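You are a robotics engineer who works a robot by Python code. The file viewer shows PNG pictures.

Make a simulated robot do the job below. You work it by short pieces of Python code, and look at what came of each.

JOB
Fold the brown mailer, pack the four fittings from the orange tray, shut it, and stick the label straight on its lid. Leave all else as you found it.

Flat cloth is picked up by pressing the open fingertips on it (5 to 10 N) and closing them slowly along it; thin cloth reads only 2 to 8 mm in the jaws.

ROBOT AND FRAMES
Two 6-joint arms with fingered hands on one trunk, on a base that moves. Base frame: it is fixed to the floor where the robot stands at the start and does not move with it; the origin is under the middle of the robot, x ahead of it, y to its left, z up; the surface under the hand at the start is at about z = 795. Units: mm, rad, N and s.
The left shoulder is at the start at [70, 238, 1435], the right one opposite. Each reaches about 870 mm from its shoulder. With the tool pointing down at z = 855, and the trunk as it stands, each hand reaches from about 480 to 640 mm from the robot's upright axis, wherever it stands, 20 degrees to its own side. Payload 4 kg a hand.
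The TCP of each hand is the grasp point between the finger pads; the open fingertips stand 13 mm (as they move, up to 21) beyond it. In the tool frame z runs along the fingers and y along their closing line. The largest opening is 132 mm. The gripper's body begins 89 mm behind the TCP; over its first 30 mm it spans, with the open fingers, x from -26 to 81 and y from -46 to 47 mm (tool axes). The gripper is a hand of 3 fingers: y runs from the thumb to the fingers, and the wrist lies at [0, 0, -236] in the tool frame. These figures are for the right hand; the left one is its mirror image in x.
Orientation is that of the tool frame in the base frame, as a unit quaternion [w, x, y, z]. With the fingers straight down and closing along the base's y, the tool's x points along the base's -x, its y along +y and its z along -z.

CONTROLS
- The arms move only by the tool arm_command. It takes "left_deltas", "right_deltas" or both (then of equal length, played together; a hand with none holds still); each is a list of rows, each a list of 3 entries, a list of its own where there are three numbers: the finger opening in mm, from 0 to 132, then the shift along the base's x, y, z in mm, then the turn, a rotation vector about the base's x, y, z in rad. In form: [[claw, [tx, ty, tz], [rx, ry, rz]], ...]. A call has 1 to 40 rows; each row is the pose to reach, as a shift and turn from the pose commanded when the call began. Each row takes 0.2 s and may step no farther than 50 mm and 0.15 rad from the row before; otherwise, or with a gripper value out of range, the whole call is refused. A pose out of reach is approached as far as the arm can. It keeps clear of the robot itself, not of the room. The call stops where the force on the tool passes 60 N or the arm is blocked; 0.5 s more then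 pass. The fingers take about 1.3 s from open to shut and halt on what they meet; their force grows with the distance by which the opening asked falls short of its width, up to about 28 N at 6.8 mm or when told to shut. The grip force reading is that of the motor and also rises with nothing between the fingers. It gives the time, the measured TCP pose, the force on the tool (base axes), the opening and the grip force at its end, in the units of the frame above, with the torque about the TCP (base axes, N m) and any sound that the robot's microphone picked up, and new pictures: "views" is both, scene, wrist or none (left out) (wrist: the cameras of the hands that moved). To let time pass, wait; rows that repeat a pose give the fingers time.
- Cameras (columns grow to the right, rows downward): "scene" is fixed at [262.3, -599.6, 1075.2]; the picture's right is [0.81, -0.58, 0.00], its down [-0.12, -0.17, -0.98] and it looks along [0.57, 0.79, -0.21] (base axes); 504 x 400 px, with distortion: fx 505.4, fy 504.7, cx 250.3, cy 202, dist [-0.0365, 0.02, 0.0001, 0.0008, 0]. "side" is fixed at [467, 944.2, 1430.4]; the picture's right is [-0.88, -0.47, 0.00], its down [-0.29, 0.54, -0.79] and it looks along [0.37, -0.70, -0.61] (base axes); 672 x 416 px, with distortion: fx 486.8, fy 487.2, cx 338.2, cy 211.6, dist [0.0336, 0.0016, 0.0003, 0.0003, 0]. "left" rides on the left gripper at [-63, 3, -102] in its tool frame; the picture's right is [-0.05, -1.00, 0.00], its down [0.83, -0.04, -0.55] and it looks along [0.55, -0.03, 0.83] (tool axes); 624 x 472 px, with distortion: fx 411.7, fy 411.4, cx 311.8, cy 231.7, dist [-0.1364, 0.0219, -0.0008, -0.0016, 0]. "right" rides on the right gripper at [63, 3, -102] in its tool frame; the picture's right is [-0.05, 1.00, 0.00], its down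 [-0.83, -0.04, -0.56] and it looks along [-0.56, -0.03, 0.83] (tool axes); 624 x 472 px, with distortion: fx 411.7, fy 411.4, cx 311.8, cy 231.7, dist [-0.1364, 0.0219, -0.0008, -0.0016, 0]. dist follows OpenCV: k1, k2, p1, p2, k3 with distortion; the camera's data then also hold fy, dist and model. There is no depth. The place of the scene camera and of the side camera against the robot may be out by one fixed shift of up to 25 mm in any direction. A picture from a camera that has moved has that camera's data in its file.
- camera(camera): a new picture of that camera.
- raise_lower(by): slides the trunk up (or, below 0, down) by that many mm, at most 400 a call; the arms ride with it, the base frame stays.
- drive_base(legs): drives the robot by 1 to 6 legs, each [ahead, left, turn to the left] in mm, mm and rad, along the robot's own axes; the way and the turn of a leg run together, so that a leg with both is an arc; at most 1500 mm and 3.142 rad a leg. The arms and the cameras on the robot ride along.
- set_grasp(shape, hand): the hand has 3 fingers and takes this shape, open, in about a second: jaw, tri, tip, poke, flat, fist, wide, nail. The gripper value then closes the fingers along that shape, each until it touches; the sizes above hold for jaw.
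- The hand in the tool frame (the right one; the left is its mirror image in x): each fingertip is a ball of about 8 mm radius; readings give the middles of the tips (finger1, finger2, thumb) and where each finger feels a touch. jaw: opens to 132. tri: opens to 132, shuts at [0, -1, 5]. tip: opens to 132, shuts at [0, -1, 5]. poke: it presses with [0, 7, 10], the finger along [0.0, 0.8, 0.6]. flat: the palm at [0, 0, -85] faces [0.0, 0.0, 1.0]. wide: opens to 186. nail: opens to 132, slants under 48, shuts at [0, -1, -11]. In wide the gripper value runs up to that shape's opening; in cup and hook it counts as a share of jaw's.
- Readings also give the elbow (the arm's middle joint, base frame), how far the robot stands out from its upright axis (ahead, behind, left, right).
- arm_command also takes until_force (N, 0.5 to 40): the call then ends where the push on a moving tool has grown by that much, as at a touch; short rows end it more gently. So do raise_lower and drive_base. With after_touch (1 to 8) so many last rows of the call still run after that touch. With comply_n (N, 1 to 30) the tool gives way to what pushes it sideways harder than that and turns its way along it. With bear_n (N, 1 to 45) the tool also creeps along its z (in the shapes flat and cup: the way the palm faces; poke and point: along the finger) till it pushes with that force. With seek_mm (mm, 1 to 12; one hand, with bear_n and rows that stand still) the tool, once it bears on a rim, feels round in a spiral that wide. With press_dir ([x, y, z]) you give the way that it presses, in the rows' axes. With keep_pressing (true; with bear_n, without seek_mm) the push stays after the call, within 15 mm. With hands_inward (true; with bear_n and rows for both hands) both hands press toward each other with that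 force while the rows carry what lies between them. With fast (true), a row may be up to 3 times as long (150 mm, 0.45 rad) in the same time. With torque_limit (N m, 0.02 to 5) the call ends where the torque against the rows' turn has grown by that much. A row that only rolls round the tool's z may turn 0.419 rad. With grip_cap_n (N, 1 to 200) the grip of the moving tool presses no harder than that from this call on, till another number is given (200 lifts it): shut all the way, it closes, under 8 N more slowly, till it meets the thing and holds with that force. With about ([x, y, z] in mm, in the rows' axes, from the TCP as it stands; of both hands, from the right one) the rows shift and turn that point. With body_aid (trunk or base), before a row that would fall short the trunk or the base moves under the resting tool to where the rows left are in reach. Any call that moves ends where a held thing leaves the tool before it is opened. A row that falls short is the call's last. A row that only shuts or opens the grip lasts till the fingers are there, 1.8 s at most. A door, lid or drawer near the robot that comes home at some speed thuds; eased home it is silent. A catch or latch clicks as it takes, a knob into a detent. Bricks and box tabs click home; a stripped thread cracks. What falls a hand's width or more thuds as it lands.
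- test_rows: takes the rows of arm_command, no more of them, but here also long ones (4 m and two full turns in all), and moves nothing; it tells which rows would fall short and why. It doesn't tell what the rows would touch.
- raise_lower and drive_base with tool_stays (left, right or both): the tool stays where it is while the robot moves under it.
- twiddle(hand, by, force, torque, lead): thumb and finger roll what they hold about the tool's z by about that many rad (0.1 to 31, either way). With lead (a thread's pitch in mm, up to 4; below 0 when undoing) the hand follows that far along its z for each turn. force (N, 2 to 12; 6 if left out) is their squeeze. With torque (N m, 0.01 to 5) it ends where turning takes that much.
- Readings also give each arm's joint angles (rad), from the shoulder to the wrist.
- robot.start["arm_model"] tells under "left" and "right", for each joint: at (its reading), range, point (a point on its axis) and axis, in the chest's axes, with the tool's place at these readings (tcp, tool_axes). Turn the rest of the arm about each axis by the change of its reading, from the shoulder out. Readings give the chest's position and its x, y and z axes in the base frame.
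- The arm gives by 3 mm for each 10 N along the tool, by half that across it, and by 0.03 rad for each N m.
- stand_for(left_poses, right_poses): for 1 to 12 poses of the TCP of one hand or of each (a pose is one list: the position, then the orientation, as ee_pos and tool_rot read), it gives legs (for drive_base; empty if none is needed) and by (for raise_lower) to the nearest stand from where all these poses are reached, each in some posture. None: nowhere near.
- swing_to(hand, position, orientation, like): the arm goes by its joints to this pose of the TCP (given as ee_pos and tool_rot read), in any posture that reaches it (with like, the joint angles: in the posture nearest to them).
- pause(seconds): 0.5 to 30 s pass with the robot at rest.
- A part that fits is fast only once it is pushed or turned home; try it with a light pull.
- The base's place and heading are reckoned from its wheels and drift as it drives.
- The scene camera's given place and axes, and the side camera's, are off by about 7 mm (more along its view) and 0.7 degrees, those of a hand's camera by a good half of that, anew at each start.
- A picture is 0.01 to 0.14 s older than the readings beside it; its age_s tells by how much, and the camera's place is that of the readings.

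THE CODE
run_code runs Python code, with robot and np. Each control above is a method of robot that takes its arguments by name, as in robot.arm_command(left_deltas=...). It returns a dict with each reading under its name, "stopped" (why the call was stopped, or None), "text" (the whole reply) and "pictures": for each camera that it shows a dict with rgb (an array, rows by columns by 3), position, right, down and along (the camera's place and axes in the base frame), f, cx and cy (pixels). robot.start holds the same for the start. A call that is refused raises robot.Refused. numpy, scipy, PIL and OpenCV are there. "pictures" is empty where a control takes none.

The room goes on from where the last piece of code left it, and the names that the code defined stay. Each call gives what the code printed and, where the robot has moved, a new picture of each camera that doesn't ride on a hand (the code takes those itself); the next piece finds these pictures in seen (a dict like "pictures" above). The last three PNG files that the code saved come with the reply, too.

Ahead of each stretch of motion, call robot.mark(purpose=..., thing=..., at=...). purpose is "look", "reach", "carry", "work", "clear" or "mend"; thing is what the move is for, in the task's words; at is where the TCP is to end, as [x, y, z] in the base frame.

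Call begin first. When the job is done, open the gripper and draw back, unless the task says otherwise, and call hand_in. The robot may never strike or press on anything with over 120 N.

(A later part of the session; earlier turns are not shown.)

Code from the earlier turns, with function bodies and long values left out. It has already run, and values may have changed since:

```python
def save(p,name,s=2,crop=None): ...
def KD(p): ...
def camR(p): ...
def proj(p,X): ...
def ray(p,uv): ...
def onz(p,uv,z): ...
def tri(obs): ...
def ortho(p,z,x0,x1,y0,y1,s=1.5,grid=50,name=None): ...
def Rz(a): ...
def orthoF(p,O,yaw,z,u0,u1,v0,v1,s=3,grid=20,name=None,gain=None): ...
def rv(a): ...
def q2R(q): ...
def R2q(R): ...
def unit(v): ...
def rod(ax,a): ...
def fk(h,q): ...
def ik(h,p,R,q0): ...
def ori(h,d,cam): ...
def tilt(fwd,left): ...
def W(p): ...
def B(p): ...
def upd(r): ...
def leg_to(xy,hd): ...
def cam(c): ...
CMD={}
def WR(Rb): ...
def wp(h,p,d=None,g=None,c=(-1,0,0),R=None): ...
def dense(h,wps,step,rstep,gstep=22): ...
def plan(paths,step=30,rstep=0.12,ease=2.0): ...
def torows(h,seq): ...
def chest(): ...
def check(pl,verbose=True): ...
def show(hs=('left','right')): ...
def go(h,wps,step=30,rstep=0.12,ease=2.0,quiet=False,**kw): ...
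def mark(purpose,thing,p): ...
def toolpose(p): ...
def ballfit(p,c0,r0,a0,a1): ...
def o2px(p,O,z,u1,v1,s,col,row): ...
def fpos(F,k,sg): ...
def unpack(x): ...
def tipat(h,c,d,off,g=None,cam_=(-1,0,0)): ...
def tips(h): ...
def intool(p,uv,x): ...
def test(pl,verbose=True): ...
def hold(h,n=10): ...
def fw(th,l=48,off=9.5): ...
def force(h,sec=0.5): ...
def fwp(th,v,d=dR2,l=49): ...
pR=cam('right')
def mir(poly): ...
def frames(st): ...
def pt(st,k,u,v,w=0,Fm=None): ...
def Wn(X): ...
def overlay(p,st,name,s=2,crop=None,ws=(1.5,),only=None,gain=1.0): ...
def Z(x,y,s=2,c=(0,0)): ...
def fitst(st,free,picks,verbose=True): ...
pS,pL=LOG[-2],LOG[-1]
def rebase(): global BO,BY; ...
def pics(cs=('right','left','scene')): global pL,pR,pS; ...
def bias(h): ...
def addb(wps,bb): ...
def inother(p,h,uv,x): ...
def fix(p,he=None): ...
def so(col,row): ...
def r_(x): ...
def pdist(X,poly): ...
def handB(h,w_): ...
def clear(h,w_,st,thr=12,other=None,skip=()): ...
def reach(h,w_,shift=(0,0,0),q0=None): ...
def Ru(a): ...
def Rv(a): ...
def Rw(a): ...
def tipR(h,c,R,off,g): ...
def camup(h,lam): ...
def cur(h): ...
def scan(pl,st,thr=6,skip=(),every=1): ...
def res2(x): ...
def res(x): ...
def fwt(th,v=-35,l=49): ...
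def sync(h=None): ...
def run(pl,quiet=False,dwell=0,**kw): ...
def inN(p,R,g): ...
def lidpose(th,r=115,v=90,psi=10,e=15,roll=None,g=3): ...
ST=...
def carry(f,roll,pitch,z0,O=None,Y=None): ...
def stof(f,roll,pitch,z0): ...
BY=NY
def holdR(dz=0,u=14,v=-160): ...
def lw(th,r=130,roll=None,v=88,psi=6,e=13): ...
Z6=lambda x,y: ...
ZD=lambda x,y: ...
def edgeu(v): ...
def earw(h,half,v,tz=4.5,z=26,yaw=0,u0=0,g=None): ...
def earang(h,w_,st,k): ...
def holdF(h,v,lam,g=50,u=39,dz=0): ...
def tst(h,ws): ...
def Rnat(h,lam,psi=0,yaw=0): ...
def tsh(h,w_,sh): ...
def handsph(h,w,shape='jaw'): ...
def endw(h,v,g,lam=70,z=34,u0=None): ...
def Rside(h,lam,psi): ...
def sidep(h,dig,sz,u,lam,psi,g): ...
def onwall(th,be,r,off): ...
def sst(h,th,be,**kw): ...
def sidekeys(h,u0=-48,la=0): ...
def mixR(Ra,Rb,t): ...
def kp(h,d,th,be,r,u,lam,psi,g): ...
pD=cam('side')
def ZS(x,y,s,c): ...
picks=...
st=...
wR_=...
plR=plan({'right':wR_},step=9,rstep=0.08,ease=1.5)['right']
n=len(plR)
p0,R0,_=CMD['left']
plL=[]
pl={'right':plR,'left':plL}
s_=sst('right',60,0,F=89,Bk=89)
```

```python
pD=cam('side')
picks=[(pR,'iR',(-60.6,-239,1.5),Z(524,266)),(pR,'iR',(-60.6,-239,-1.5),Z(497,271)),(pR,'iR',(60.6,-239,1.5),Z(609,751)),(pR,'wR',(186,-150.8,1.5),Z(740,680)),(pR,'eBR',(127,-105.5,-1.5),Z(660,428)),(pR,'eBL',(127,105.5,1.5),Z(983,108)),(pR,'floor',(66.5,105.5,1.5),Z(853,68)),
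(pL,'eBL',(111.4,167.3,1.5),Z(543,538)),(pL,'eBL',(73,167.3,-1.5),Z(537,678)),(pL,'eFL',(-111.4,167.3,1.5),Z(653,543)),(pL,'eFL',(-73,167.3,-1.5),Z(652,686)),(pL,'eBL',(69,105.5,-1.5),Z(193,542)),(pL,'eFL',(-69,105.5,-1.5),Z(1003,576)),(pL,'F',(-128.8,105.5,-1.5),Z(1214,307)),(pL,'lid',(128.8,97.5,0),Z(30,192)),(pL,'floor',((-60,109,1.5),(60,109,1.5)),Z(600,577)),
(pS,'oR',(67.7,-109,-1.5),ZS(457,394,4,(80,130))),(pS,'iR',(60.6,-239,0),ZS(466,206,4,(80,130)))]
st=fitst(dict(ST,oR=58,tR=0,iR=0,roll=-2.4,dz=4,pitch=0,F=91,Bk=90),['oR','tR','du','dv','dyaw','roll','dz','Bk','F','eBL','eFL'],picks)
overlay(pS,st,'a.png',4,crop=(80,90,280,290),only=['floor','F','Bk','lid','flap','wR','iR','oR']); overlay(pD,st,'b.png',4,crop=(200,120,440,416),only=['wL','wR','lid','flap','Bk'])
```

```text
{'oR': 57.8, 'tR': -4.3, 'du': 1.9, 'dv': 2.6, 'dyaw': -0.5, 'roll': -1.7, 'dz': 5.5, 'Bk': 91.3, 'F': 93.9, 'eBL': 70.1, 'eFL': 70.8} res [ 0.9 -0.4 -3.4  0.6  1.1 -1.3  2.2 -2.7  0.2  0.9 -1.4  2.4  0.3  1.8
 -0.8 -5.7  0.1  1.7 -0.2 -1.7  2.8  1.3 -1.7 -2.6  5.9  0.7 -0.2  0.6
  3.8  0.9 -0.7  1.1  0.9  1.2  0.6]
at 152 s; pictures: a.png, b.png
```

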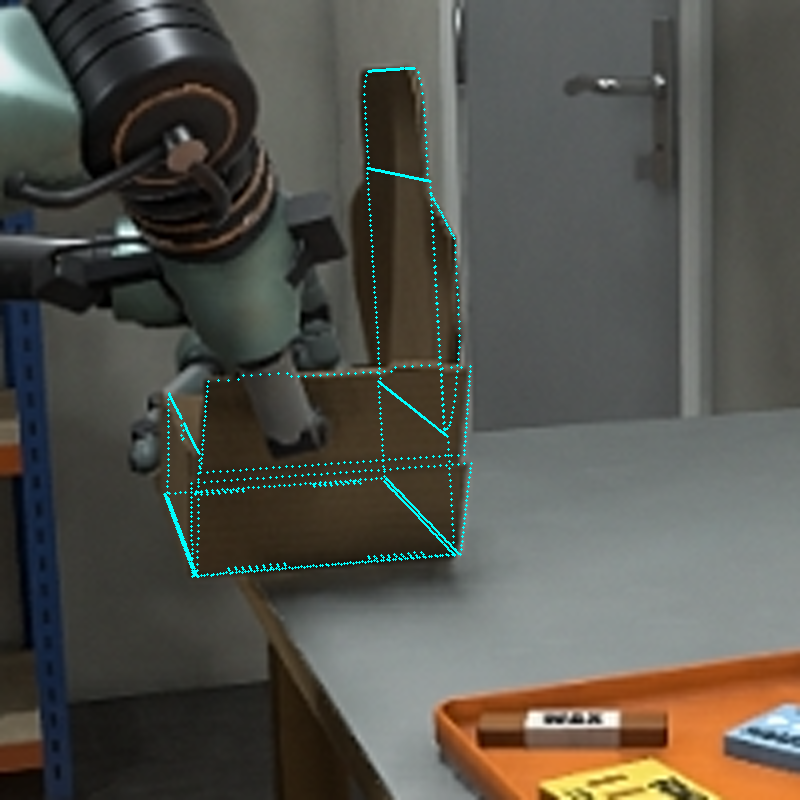

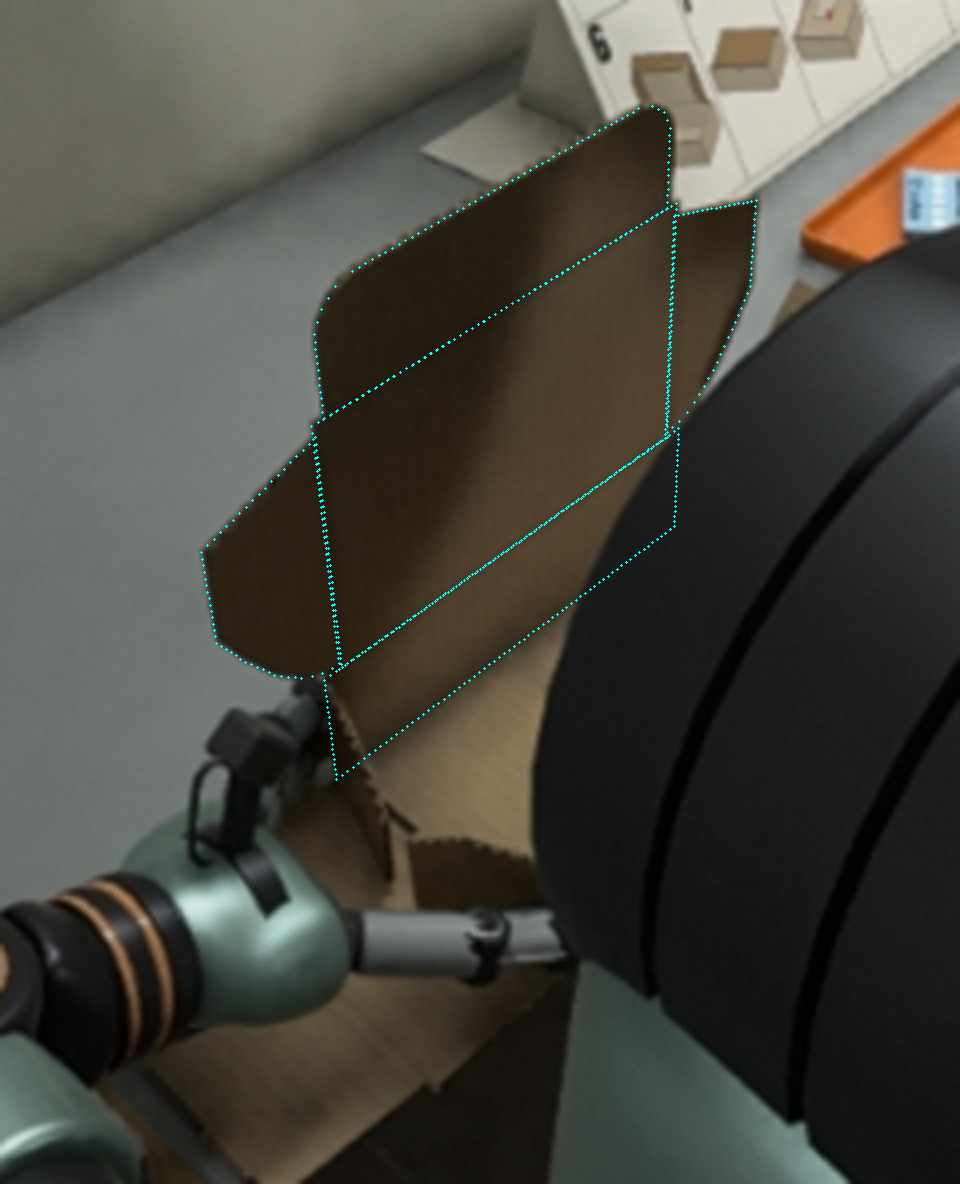

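```python
p0,R0,_=CMD['left']
w_=(p0+Rz(BY)@np.array([1.5,-0.5,-2.0]),R0,144.5)
mark('mend','front and back walls of the brown mailer',B(w_[0]))
r=run({'left':[w_]},dwell=1); print(tips('left'),tips('right'))
pics(); pD=cam('side'); s_=dict(st,F=89,Bk=88,roll=0,dz=0)
overlay(pL,s_,'a.png',2); overlay(pS,s_,'b.png',4,crop=(80,90,280,290),only=['floor','F','Bk','lid','flap','wR','iR','oR']); overlay(pR,s_,'c.png',2,only=['floor','oR','tR','iR','F','wR'])
```

```text
stopped: None {'left_touch': [[-12.1, 71.4, -14.3], None, [-0.5, -66.6, -9.7]]}
t 152.8
left B [ 0.6 99.2 28.8] cmd [ 1.2 99.1 29.4] z [ 0.   -0.94 -0.34] F [-0.1  0.7 -0.4] w 142.4 gf 0.0
[[ 81.   96.1  39.4]
 [ 80.8 101.1  16.3]
 [-77.4  97.   28.5]] [[ -24.6 -138.4  118.5]
 [  -1.6 -142.2  125.5]
 [ -12.9 -167.6   92.9]]
at 153 s; pictures: scene, side, a.png, b.png, c.png
```

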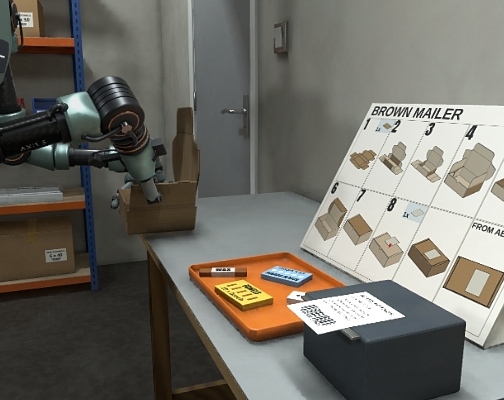

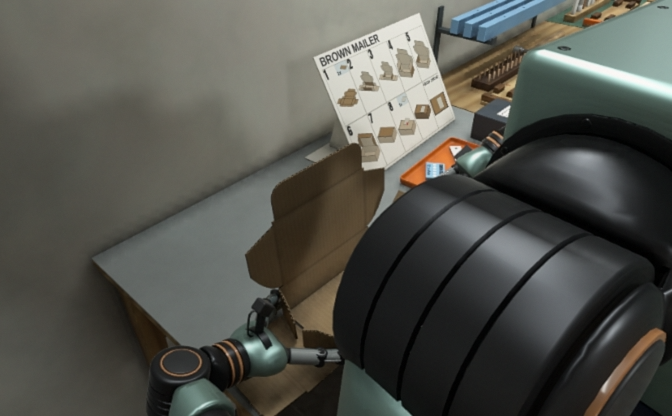

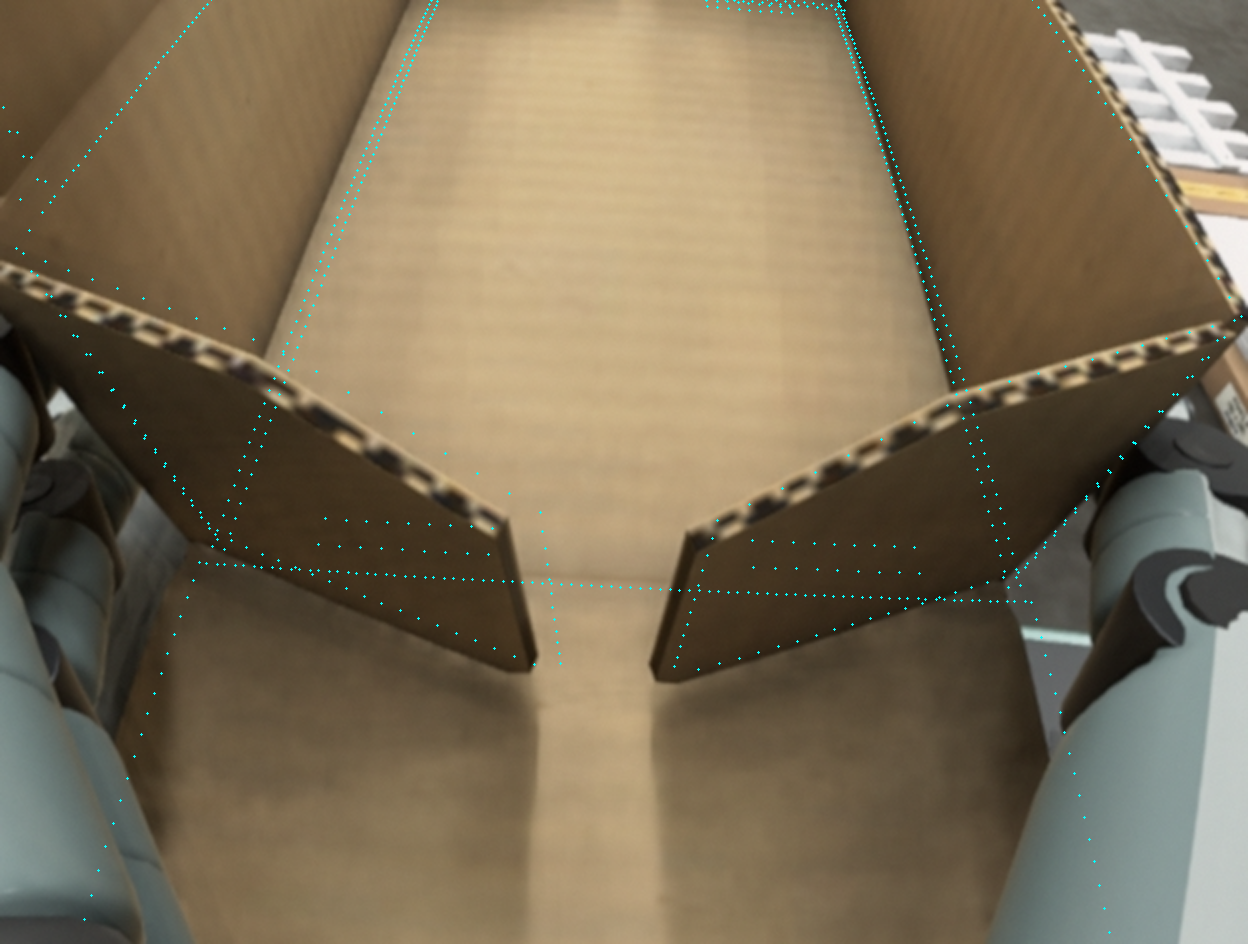

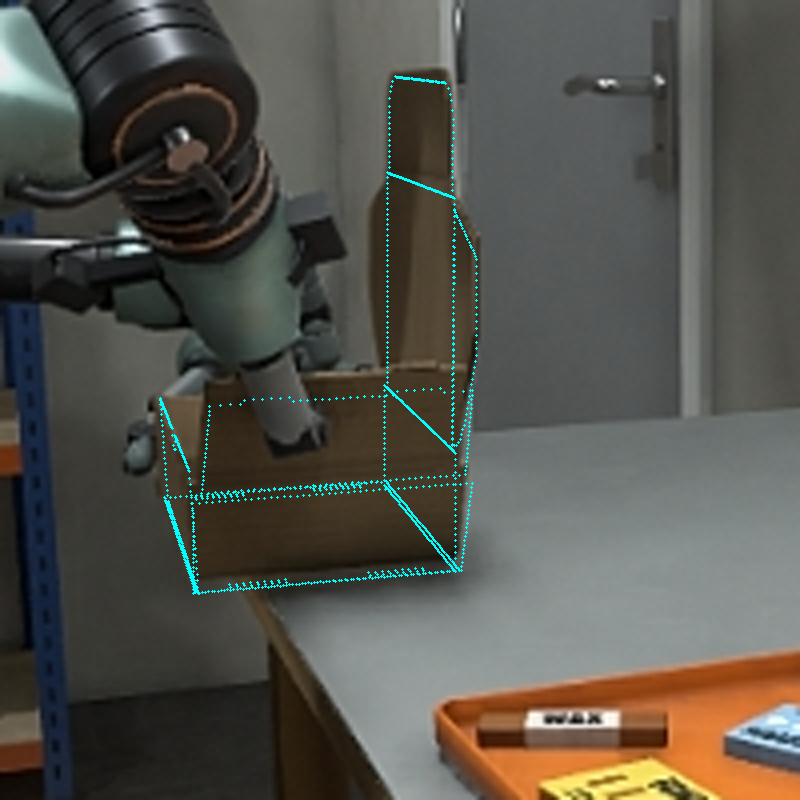

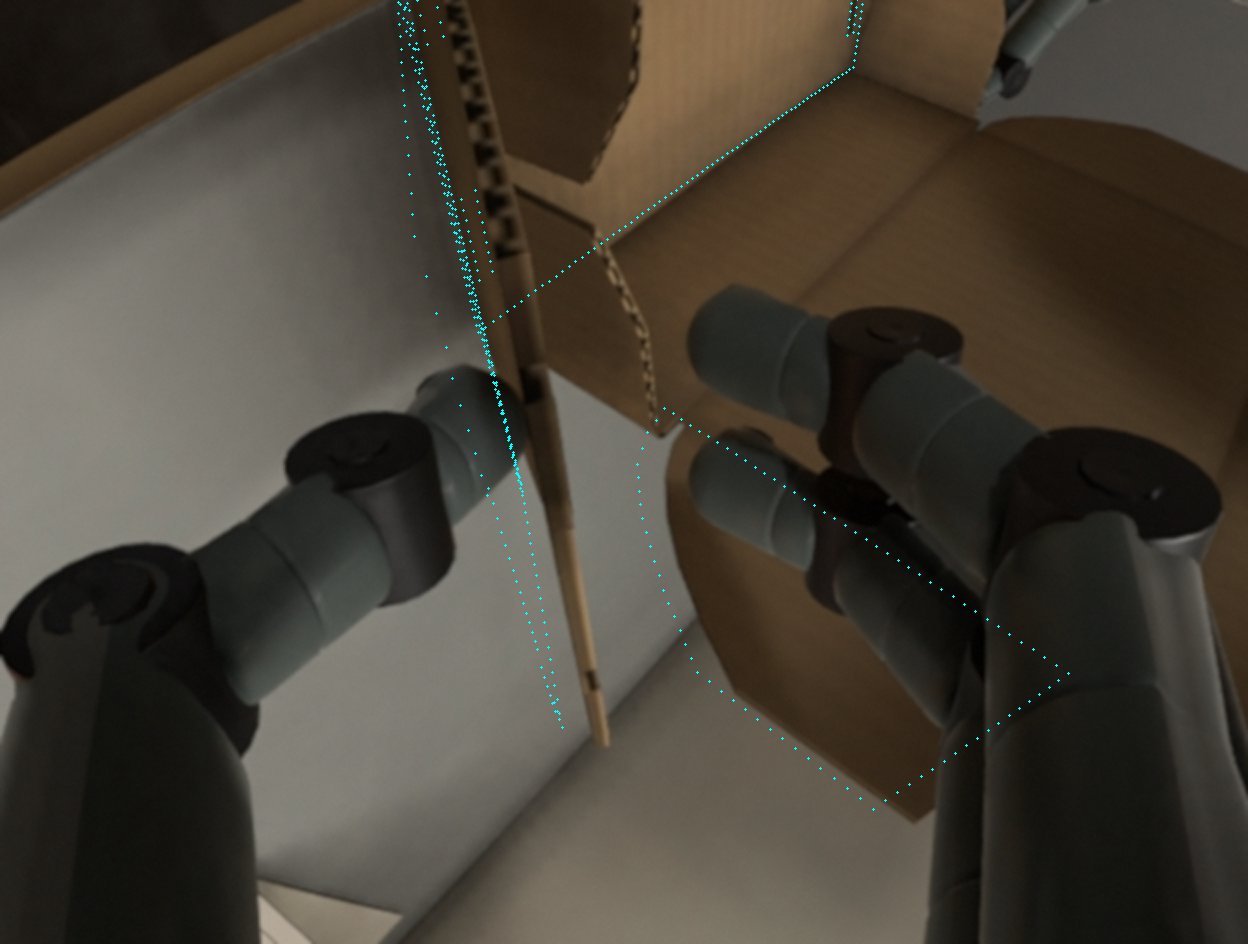

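```python
ST.update(du=2.5,dv=2.6,dyaw=-0.3,F=88.5,Bk=87.5)
K2=[(75,0,43,-15,43,17),(90,0,43,-14,39,15),(90,20,44,-14,37,14),(90,38,45,-14,35,14)]
wps=[kp('right','t',th,be,r,u,lam,psi,22) for th,be,r,u,lam,psi in K2]
pl=plan({'right':wps},step=10,rstep=0.08,ease=1.0); check(pl)
mark('work','right side wall of the brown mailer',B(wps[-1][0]))
r=run(pl,until_force=6); show(['left']); print(tips('right'))
pics(); s_=sst('right',90,38); overlay(pR,s_,'a.png',2,ws=(-1.5,),only=['floor','oR','tR','iR','F']); overlay(pS,s_,'b.png',4,crop=(80,130,280,310),only=['floor','oR','tR','iR','F'])
```

```text
right rows 10 min margin 0.12 at 9, err 0.0, max dq 0.09 q [ 0.01 -0.06  0.    2.15  0.59 -1.89 -1.33]
stopped: None {'left_touch': [[-13.0, 68.2, -14.7], [10.8, 69.3, -6.1], [-1.3, -65.8, -13.5]], 'right_touch': [[14.2, 15.0, 0.0], None, [4.1, -26.0, 15.8]]}
t 156.9
right B [-12.  -74.2 120.5] cmd [-12.8 -72.3 121.2] z [ 0.24  0.55 -0.8 ] F [-1.2 -5.7  1.7] w 24.8 gf 9.3
left B [  0.5 101.   29.2] cmd [ 0.6 99.4 29. ] z [ 0.   -0.94 -0.34] F [-0.5  5.9 -0.4] w 138.1 gf 0.0
[[-22.5 -53.6 125.7]
 [  1.1 -58.  130. ]
 [-11.  -89.9 103.4]]
at 157 s; pictures: scene, side, a.png, b.png
```

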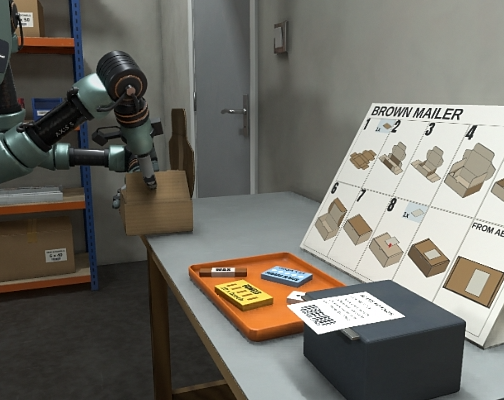

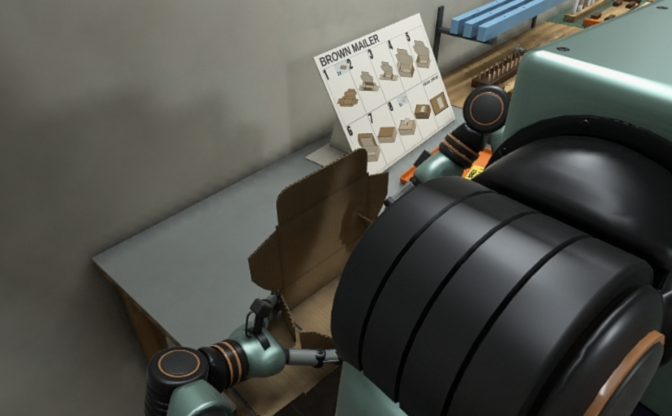

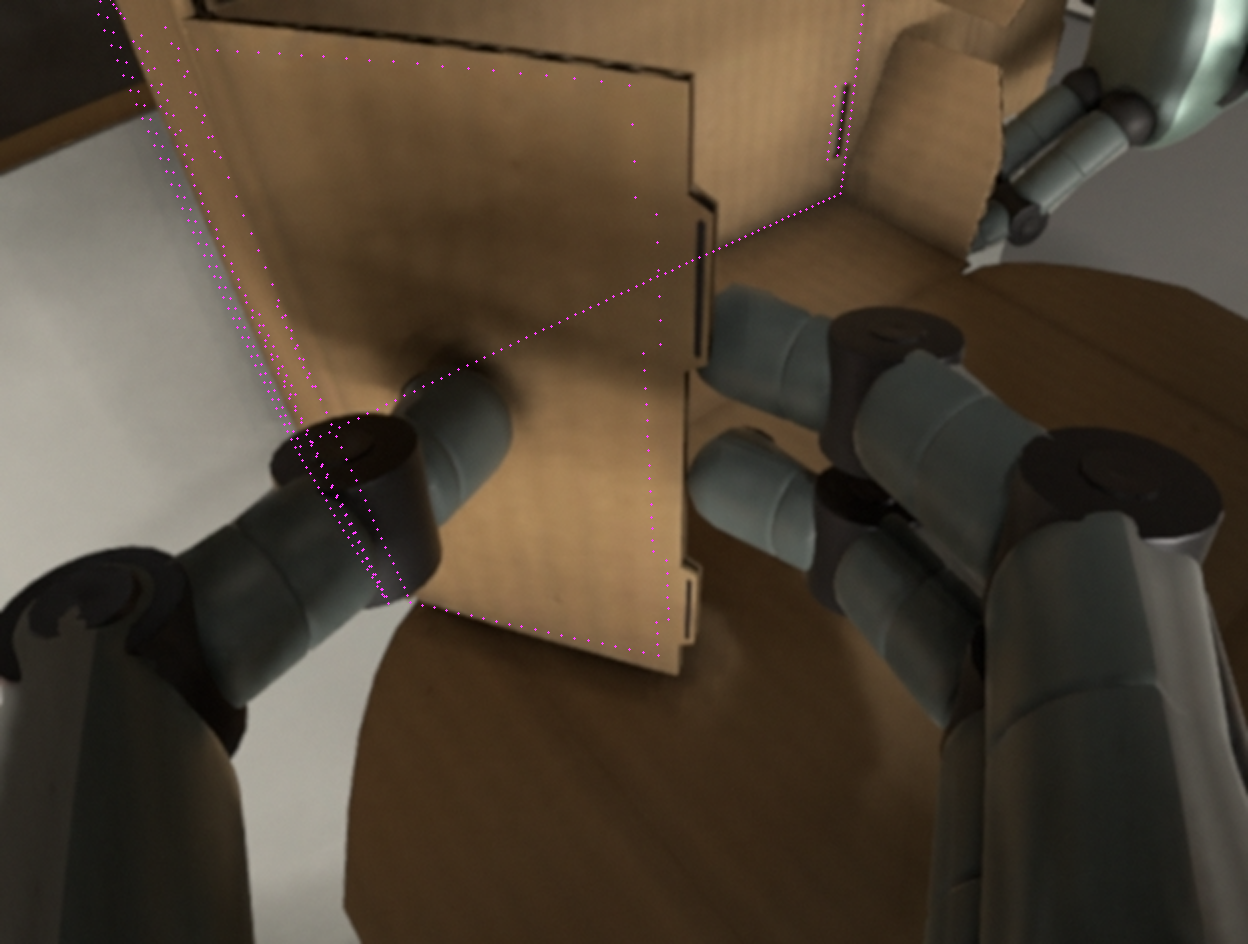

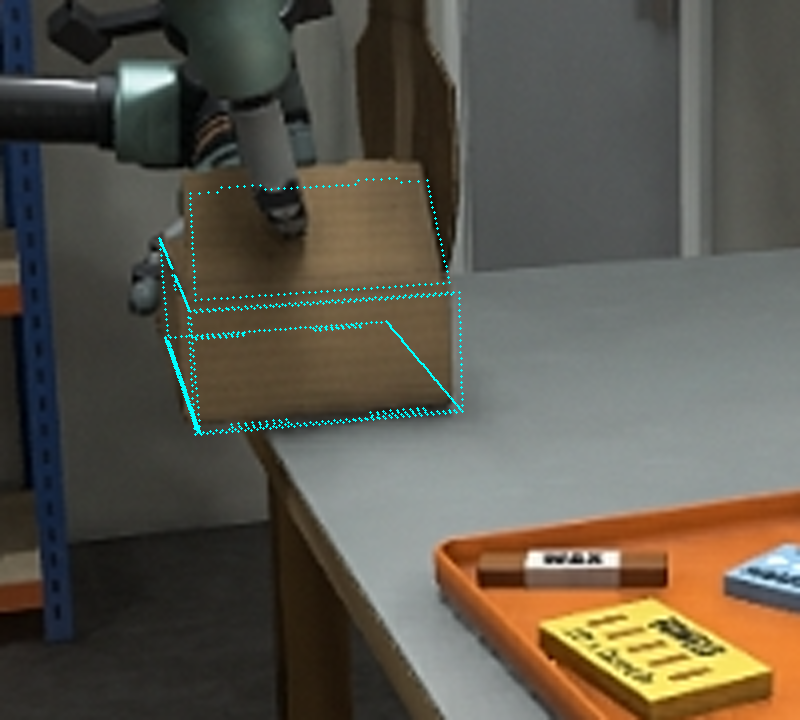

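```python
picks=[(pR,'iR',(-60.6,-239,-1.5),Z(689,81)),(pR,'iR',(60.6,-239,-1.5),Z(678,675)),(pR,'iR',(-45,-241.5,-1.5),Z(712,213)),(pR,'iR',(-25,-241.5,-1.5),Z(707,365)),(pR,'iR',(45,-241.5,-1.5),Z(695,642)),(pR,'iR',(-63.6,-178.8,-1.5),Z(205,19)),
(pR,'oR',((-60,-109,-1.5),(60,-109,-1.5)),Z(160,106)),(pR,'oR',((-60,-109,-1.5),(60,-109,-1.5)),Z(298,424)),(pR,'floor',(21.3,104.3,1.5),Z(850,85)),(pR,'floor',(49,104.3,1.5),Z(842,158)),(pR,'eBL',(111.4,167.3,1.5),Z(1000,68)),(pR,'eBL',(127,105.5,1.5),Z(968,256)),(pR,'wR',(186,-150.8,1.5),Z(344,908)),
(pS,'oR',(67.7,-109,-1.5),ZS(452,403,4,(80,130))),(pS,'iR',(60.6,-239,0),ZS(420,162,4,(80,130)))]
st=fitst(dict(ST,oR=90,tR=25,iR=5,roll=-1,dz=2,pitch=0,F=89,Bk=89),['oR','tR','iR','du','dv','dyaw','roll','dz','Bk'],picks)
overlay(pR,st,'a.png',2,ws=(-1.5,),only=['floor','oR','tR','iR','wR']); save(pL,'b.png',2)
def inpanel(st,k,X): R,t=frames(st)[k]; return ((np.array(X)-t)@R).round(1)
print(inpanel(st,'iR',tips('right')))
```

```text
{'oR': 89.3, 'tR': 21.7, 'iR': 13.1, 'du': 0.7, 'dv': 5.1, 'dyaw': -1.5, 'roll': -1.8, 'dz': 3.0, 'Bk': 92.1} res [ 1.2 -3.6  0.4  1.8 -0.4  1.1 -0.6 -5.  -1.2  0.2  0.4  0.9 -1.3 -2.9
  2.4 -0.   1.3 -0.2 -0.1 -0.9 -0.8  2.2  0.7 -1.   0.7 -0.6  0.1  0.3]
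[[ -21.7 -245.     8.9]
 [   2.  -246.3    3.3]
 [  -9.2 -205.9   -7.3]]
at 157 s; pictures: a.png, b.png
```

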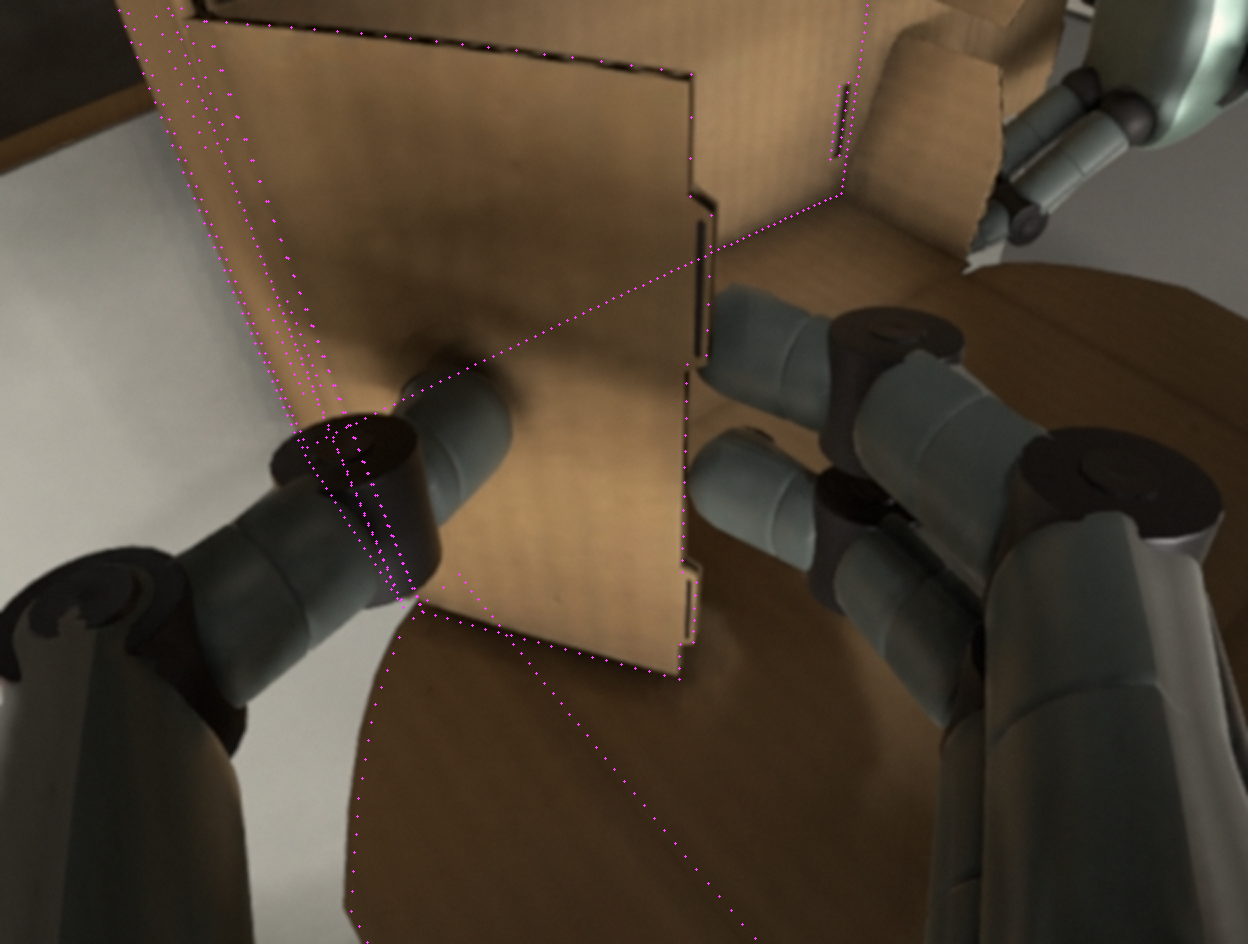

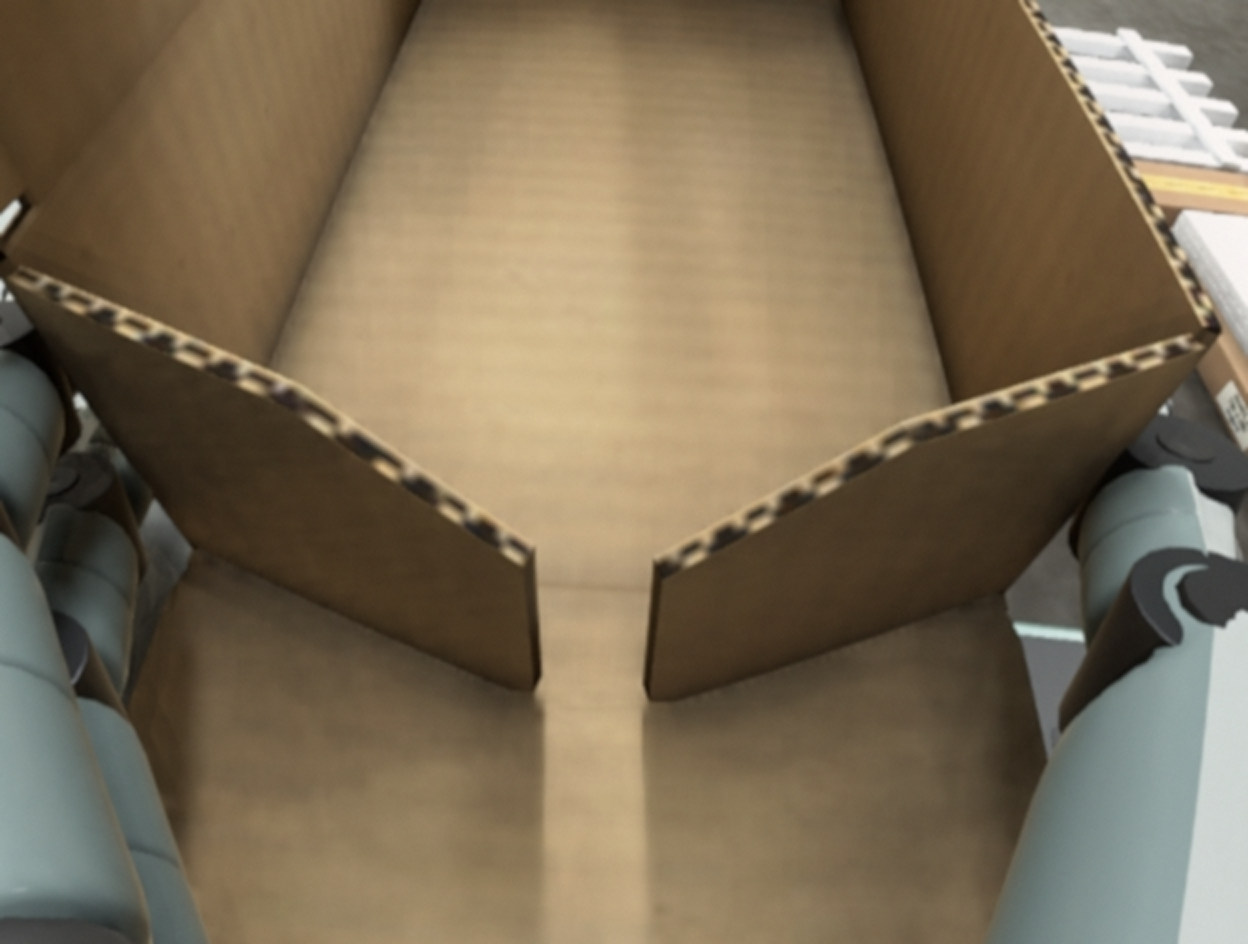

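```python
ST.update(du=0.9,dv=5.0,dyaw=-1.2)
wps=[sidep('right','t',(94.5,102),-9,37,14,33),sidep('right','t',(88,95.5),-9,39,14,34),kp('right','t',90,62,36,-9,41,14,34)]
pl=plan({'right':wps},step=6,rstep=0.06,ease=1.0); check(pl)
mark('work','right side wall of the brown mailer',B(wps[-1][0]))
r=run(pl,until_force=6); show(['left']); print(tips('right'))
pics(); s_=sst('right',90,62,tR=38,iR=24); overlay(pR,s_,'a.png',2,ws=(-1.5,),only=['floor','oR','tR','iR','F']); overlay(pS,s_,'b.png',4,crop=(80,130,280,310),only=['floor','oR','tR','iR','F'])
```

```text
right rows 5 min margin 0.14 at 0, err 0.0, max dq 0.03 q [-0.02 -0.02  0.    2.1   0.71 -1.77 -1.31]
stopped: None {'left_touch': [[-12.4, 69.7, -13.7], [11.0, 69.3, -6.6], [-0.8, -64.8, -12.3]], 'right_touch': [None, None, [5.4, -29.5, 14.1]]}
t 158.3
right B [ -9.6 -58.3 113.8] cmd [-10.3 -59.4 110.8] z [ 0.26  0.64 -0.73] F [-1.1 -1.1  2.7] w 35.1 gf 0.1
left B [ 1.2 99.1 29.2] cmd [ 1.2 98.4 29.1] z [ 0.   -0.94 -0.34] F [-0.2  2.7  0.1] w 138.1 gf 1.0
[[-19.9 -33.8 125.4]
 [  3.9 -39.5 128.5]
 [ -8.8 -75.6  93.6]]
at 158 s; pictures: scene, side, a.png, b.png
```

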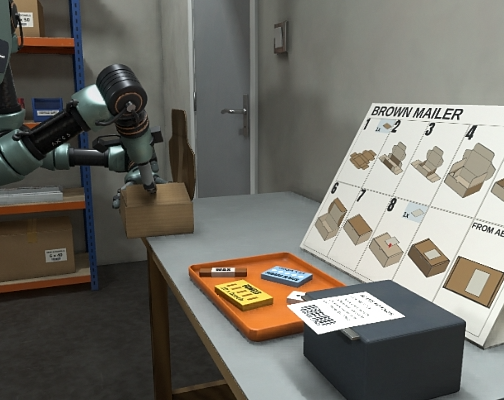

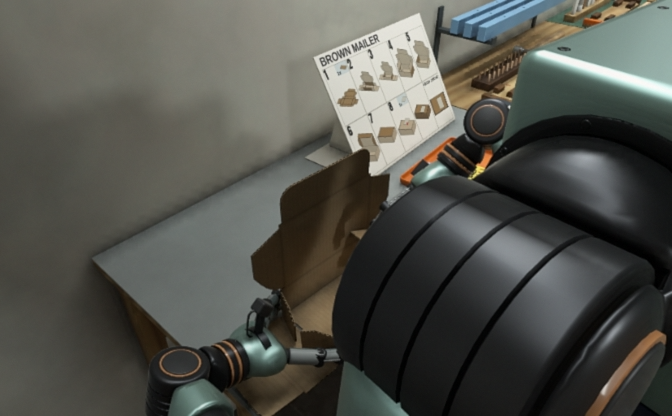

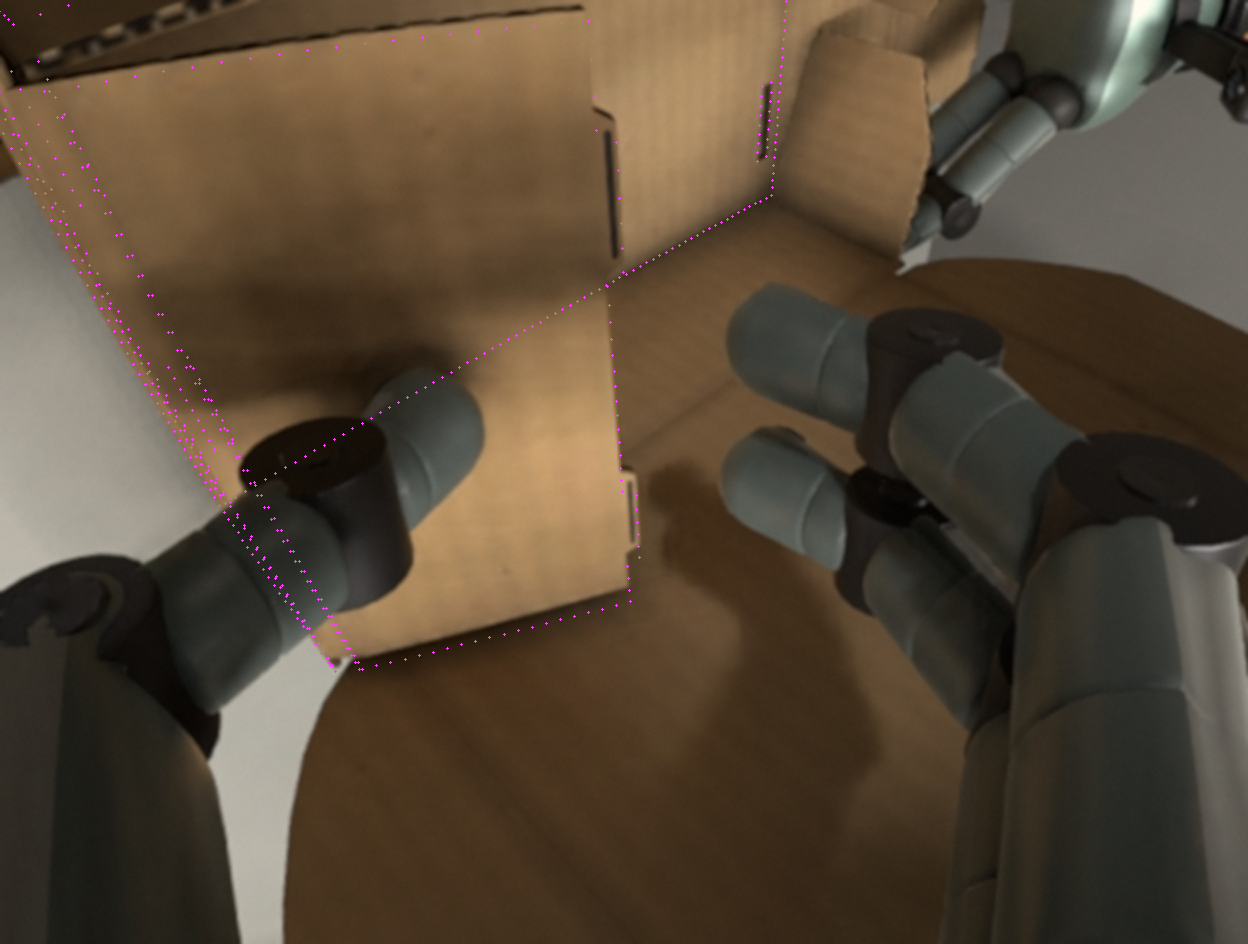

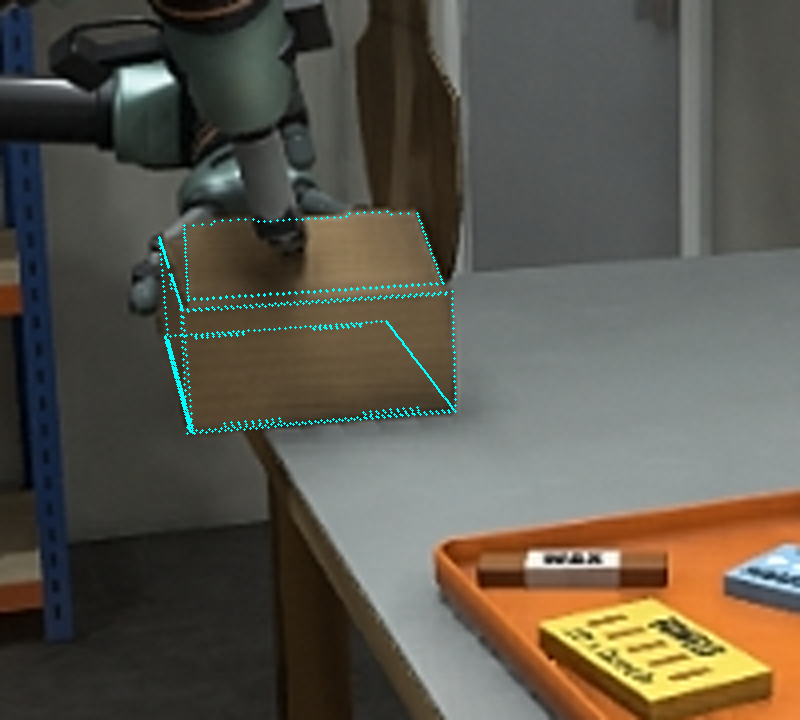

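```python
ST.update(du=0.3,dv=5.0,dyaw=-1.2)
wps=[sidep('right','t',(80.3,92),-8,41,14,18),sidep('right','t',(80.3,92),-8,41,14,2)]
pl=plan({'right':wps},step=6,rstep=0.06,ease=0.5); check(pl)
mark('work','right side wall of the brown mailer',B(wps[-1][0]))
r=run(pl,dwell=1,grip_cap_n=10); show(['left']); print(tips('right'))
pics(); s_=sst('right',90,60,tR=36,iR=24); overlay(pR,s_,'a.png',2,ws=(-1.5,),only=['floor','oR','tR','iR','F']); overlay(pS,s_,'b.png',4,crop=(80,130,280,310),only=['floor','oR','tR','iR','F']); print(inpanel(s_,'iR',tips('right')))
```

```text
right rows 4 min margin 0.24 at 0, err 0.0, max dq 0.02 q [-0.03  0.03  0.    2.08  0.75 -1.73 -1.31]
stopped: None {'left_touch': [[-12.4, 68.7, -14.2], [11.5, 68.4, -5.2], [-1.8, -64.9, -11.4]], 'right_touch': [None, None, [4.5, -8.6, 10.6]]}
t 159.8
right B [-12.3 -70.8 100.6] cmd [-10.2 -69.7 101.5] z [ 0.25  0.64 -0.73] F [-0.5 -1.1  1.3] w 15.0 gf 10.2
left B [ 1.1 98.8 29.2] cmd [ 1.  98.4 29.3] z [ 0.   -0.94 -0.34] F [ 0.7  1.5 -1.2] w 138.1 gf 0.6
[[-2.370e+01 -5.850e+01  1.034e+02]
 [-1.000e-01 -6.380e+01  1.065e+02]
 [-1.330e+01 -7.780e+01  9.400e+01]]
[[ -22.7 -231.1   -8.3]
 [   1.  -228.5  -13.4]
 [ -11.9 -209.9   -9.7]]
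at 160 s; pictures: scene, side, a.png, b.png
```

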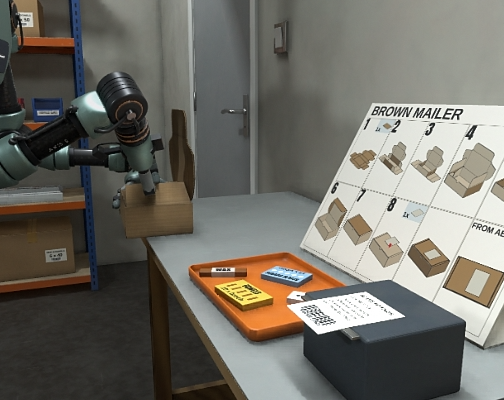

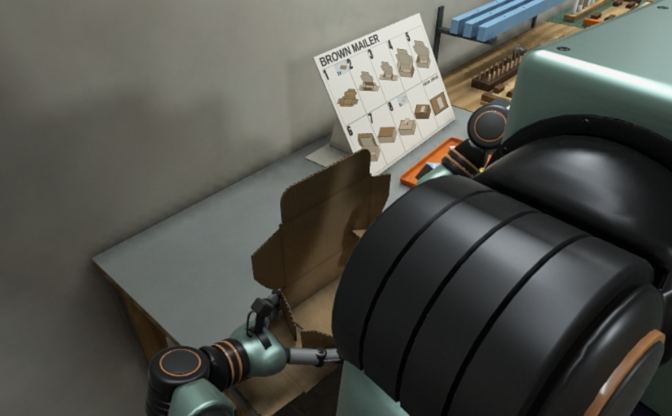

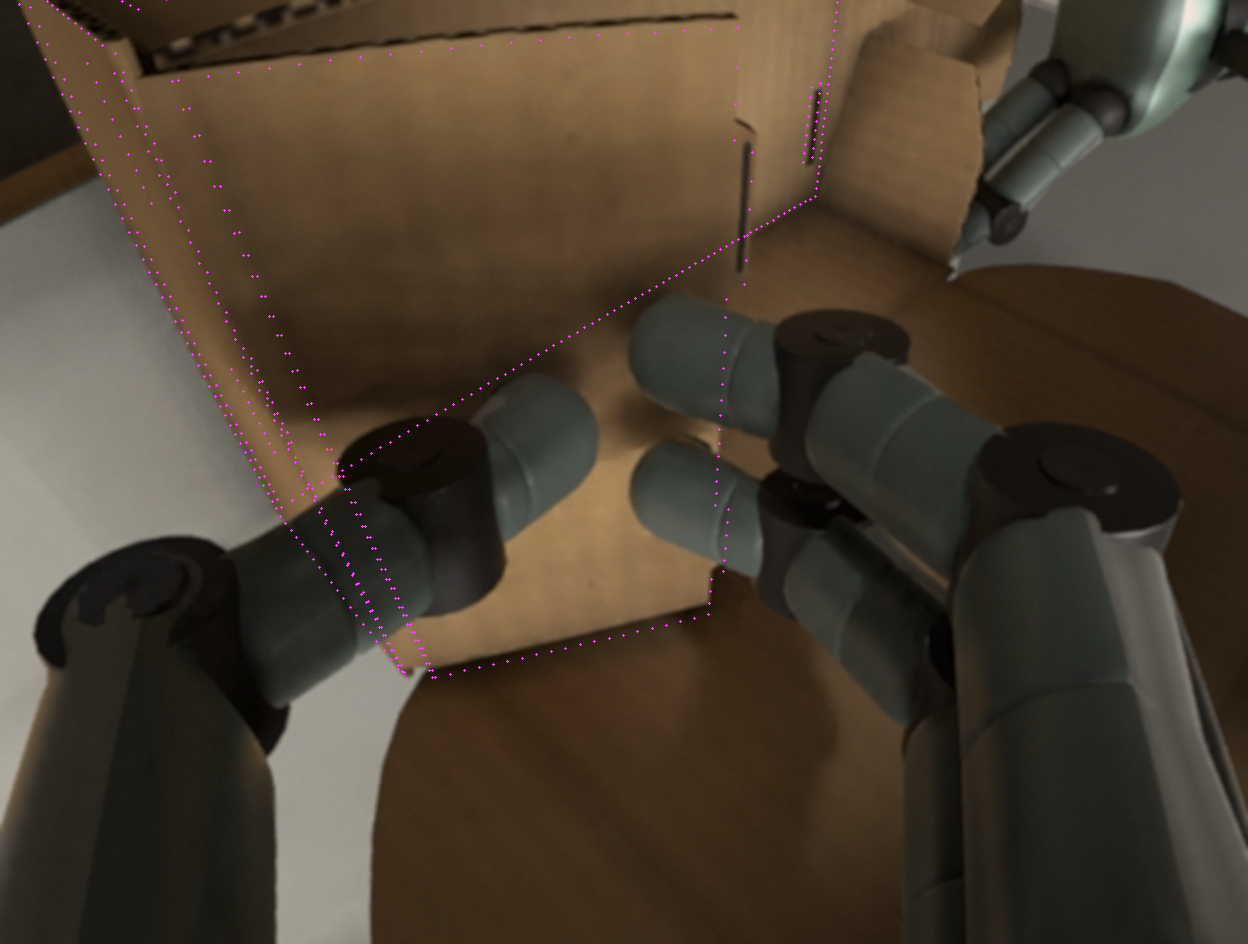

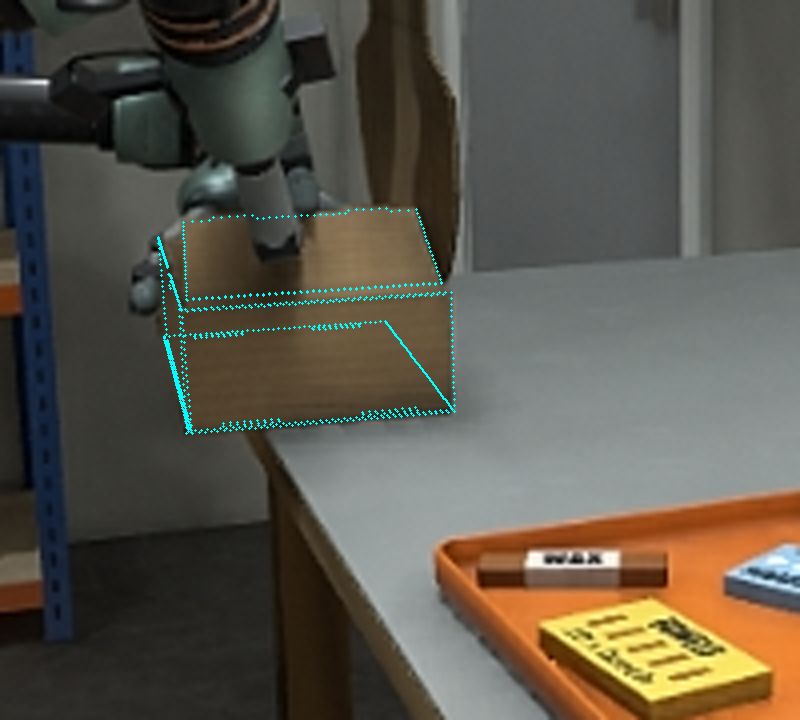

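```python
def onwall2(th,be,r,off,f=0.58):
    d=lambda a:np.array([np.cos(np.radians(a)),np.sin(np.radians(a))]); n=lambda a:np.array([np.sin(np.radians(a)),-np.cos(np.radians(a))])
    b1=min(f*be,90); H2=np.array([109,1.5])+63.2*d(th)+6.6*d(th+b1)
    return H2+(r-6.6)*d(th+be)+off*n(th+be)
def sst2(h,th,be,f=0.58,**kw):
    k='R' if h=='right' else 'L'; b1=min(f*be,90); return sst(h,th,be,**dict({'t'+k:b1,'i'+k:be-b1},**kw))
def fkey(h,be,r,lam,psi,u=-6,g=None,st_=119.3):
    F=onwall2(90,be,r,9.0)
    if g is None: g=(st_-F[0]+12*np.sin(np.radians(psi))*np.sin(np.radians(lam)))/np.cos(np.radians(lam))-17.6
    return sidep(h,'f',F,u,lam,psi,g)
K3=[(59,59,33,14,4),(57,59,28,14,18),(57,59,26,14,45),(66,58,26,13,58),(78,56.5,25,12,None),(90,55,25,12,None),(112,51.7,23,10,None),(135,48.5,21,8,None),(160,45,20,8,None),(180,42,18,8,None)]
q=None
for be,r_,lam,psi,g in K3:
    w_=fkey('right',be,r_,lam,psi,-8,g); q,e,m=reach('right',w_,q0=q); T_=B(w_[0]+w_[1]@[0,-(w_[2]/2+9.3),3.7])
    print(be,round(w_[2],1),'thumb',T_.round(),q[1],q[5],tst('right',[w_])[:60],clear('right',w_,sst2('right',90,be),8,cur('left')))
s_=sst2('right',90,60,F=92,Bk=91); overlay(pL,s_,'a.png',2); pD=cam('side'); overlay(pD,s_,'b.png',4,crop=(200,120,440,416),only=['wL','wR','lid','flap','Bk'])
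```

```text
59 4 thumb [-10. -80.  96.] -0.1 -1.86 ok {'iR': (0, 'f1_0tip')}
57 18 thumb [-10. -94.  93.] -0.16 -1.91 ok {'iR': (0, 'f1_0tip')}
57 45 thumb [ -11. -119.   82.] -0.13 -1.91 ok {'iR': (0, 'f1_0tip')}
66 58 thumb [ -11. -126.   69.] -0.11 -1.89 ok {'iR': (0, 'f1_0tip')}
78 51.9 thumb [ -11. -117.   62.] -0.17 -1.9 ok {'oR': (1, 'th_0tip'), 'tR': (2, 'th_0tip'), 'iR': (0, 'f1_0tip')}
90 54.1 thumb [ -11. -117.   51.] -0.17 -1.86 ok {'eFR': (5, 'th_0tip'), 'oR': (1, 'th_0tip'), 'iR': (0, 'f1_0tip')}
112 50.1 thumb [ -11. -116.   35.] -0.19 -1.86 right hand would fall short: row 1 (row 1: the arm would mee {'eFR': (4, 'th_0tip'), 'oR': (1, 'th_0tip'), 'iR': (0, 'f1_0tip')}
135 39.5 thumb [ -10. -116.   25.] -0.19 -1.86 right hand would fall short: row 1 (row 1: the arm would mee {'eFR': (4, 'th_0tip'), 'oR': (0, 'th_0tip'), 'iR': (0, 'f1_0tip')}
160 24.0 thumb [ -10. -116.   20.] -0.17 -1.84 ok {'eFR': (4, 'th_0tip'), 'oR': (0, 'th_0tip'), 'iR': (-1, 'f2_0tip')}
180 10.2 thumb [ -10. -115.   23.] -0.18 -1.85 right hand would fall short: row 1 (row 1: the arm would mee {'eBR': (2, 'f2_0tip'), 'eFR': (2, 'f1_0tip'), 'oR': (0, 'th_0tip'), 'tR': (8, 'f2_1'), 'iR': (-2, 'f2_0tip')}
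at 160 s; pictures: scene, side, a.png, b.png
```

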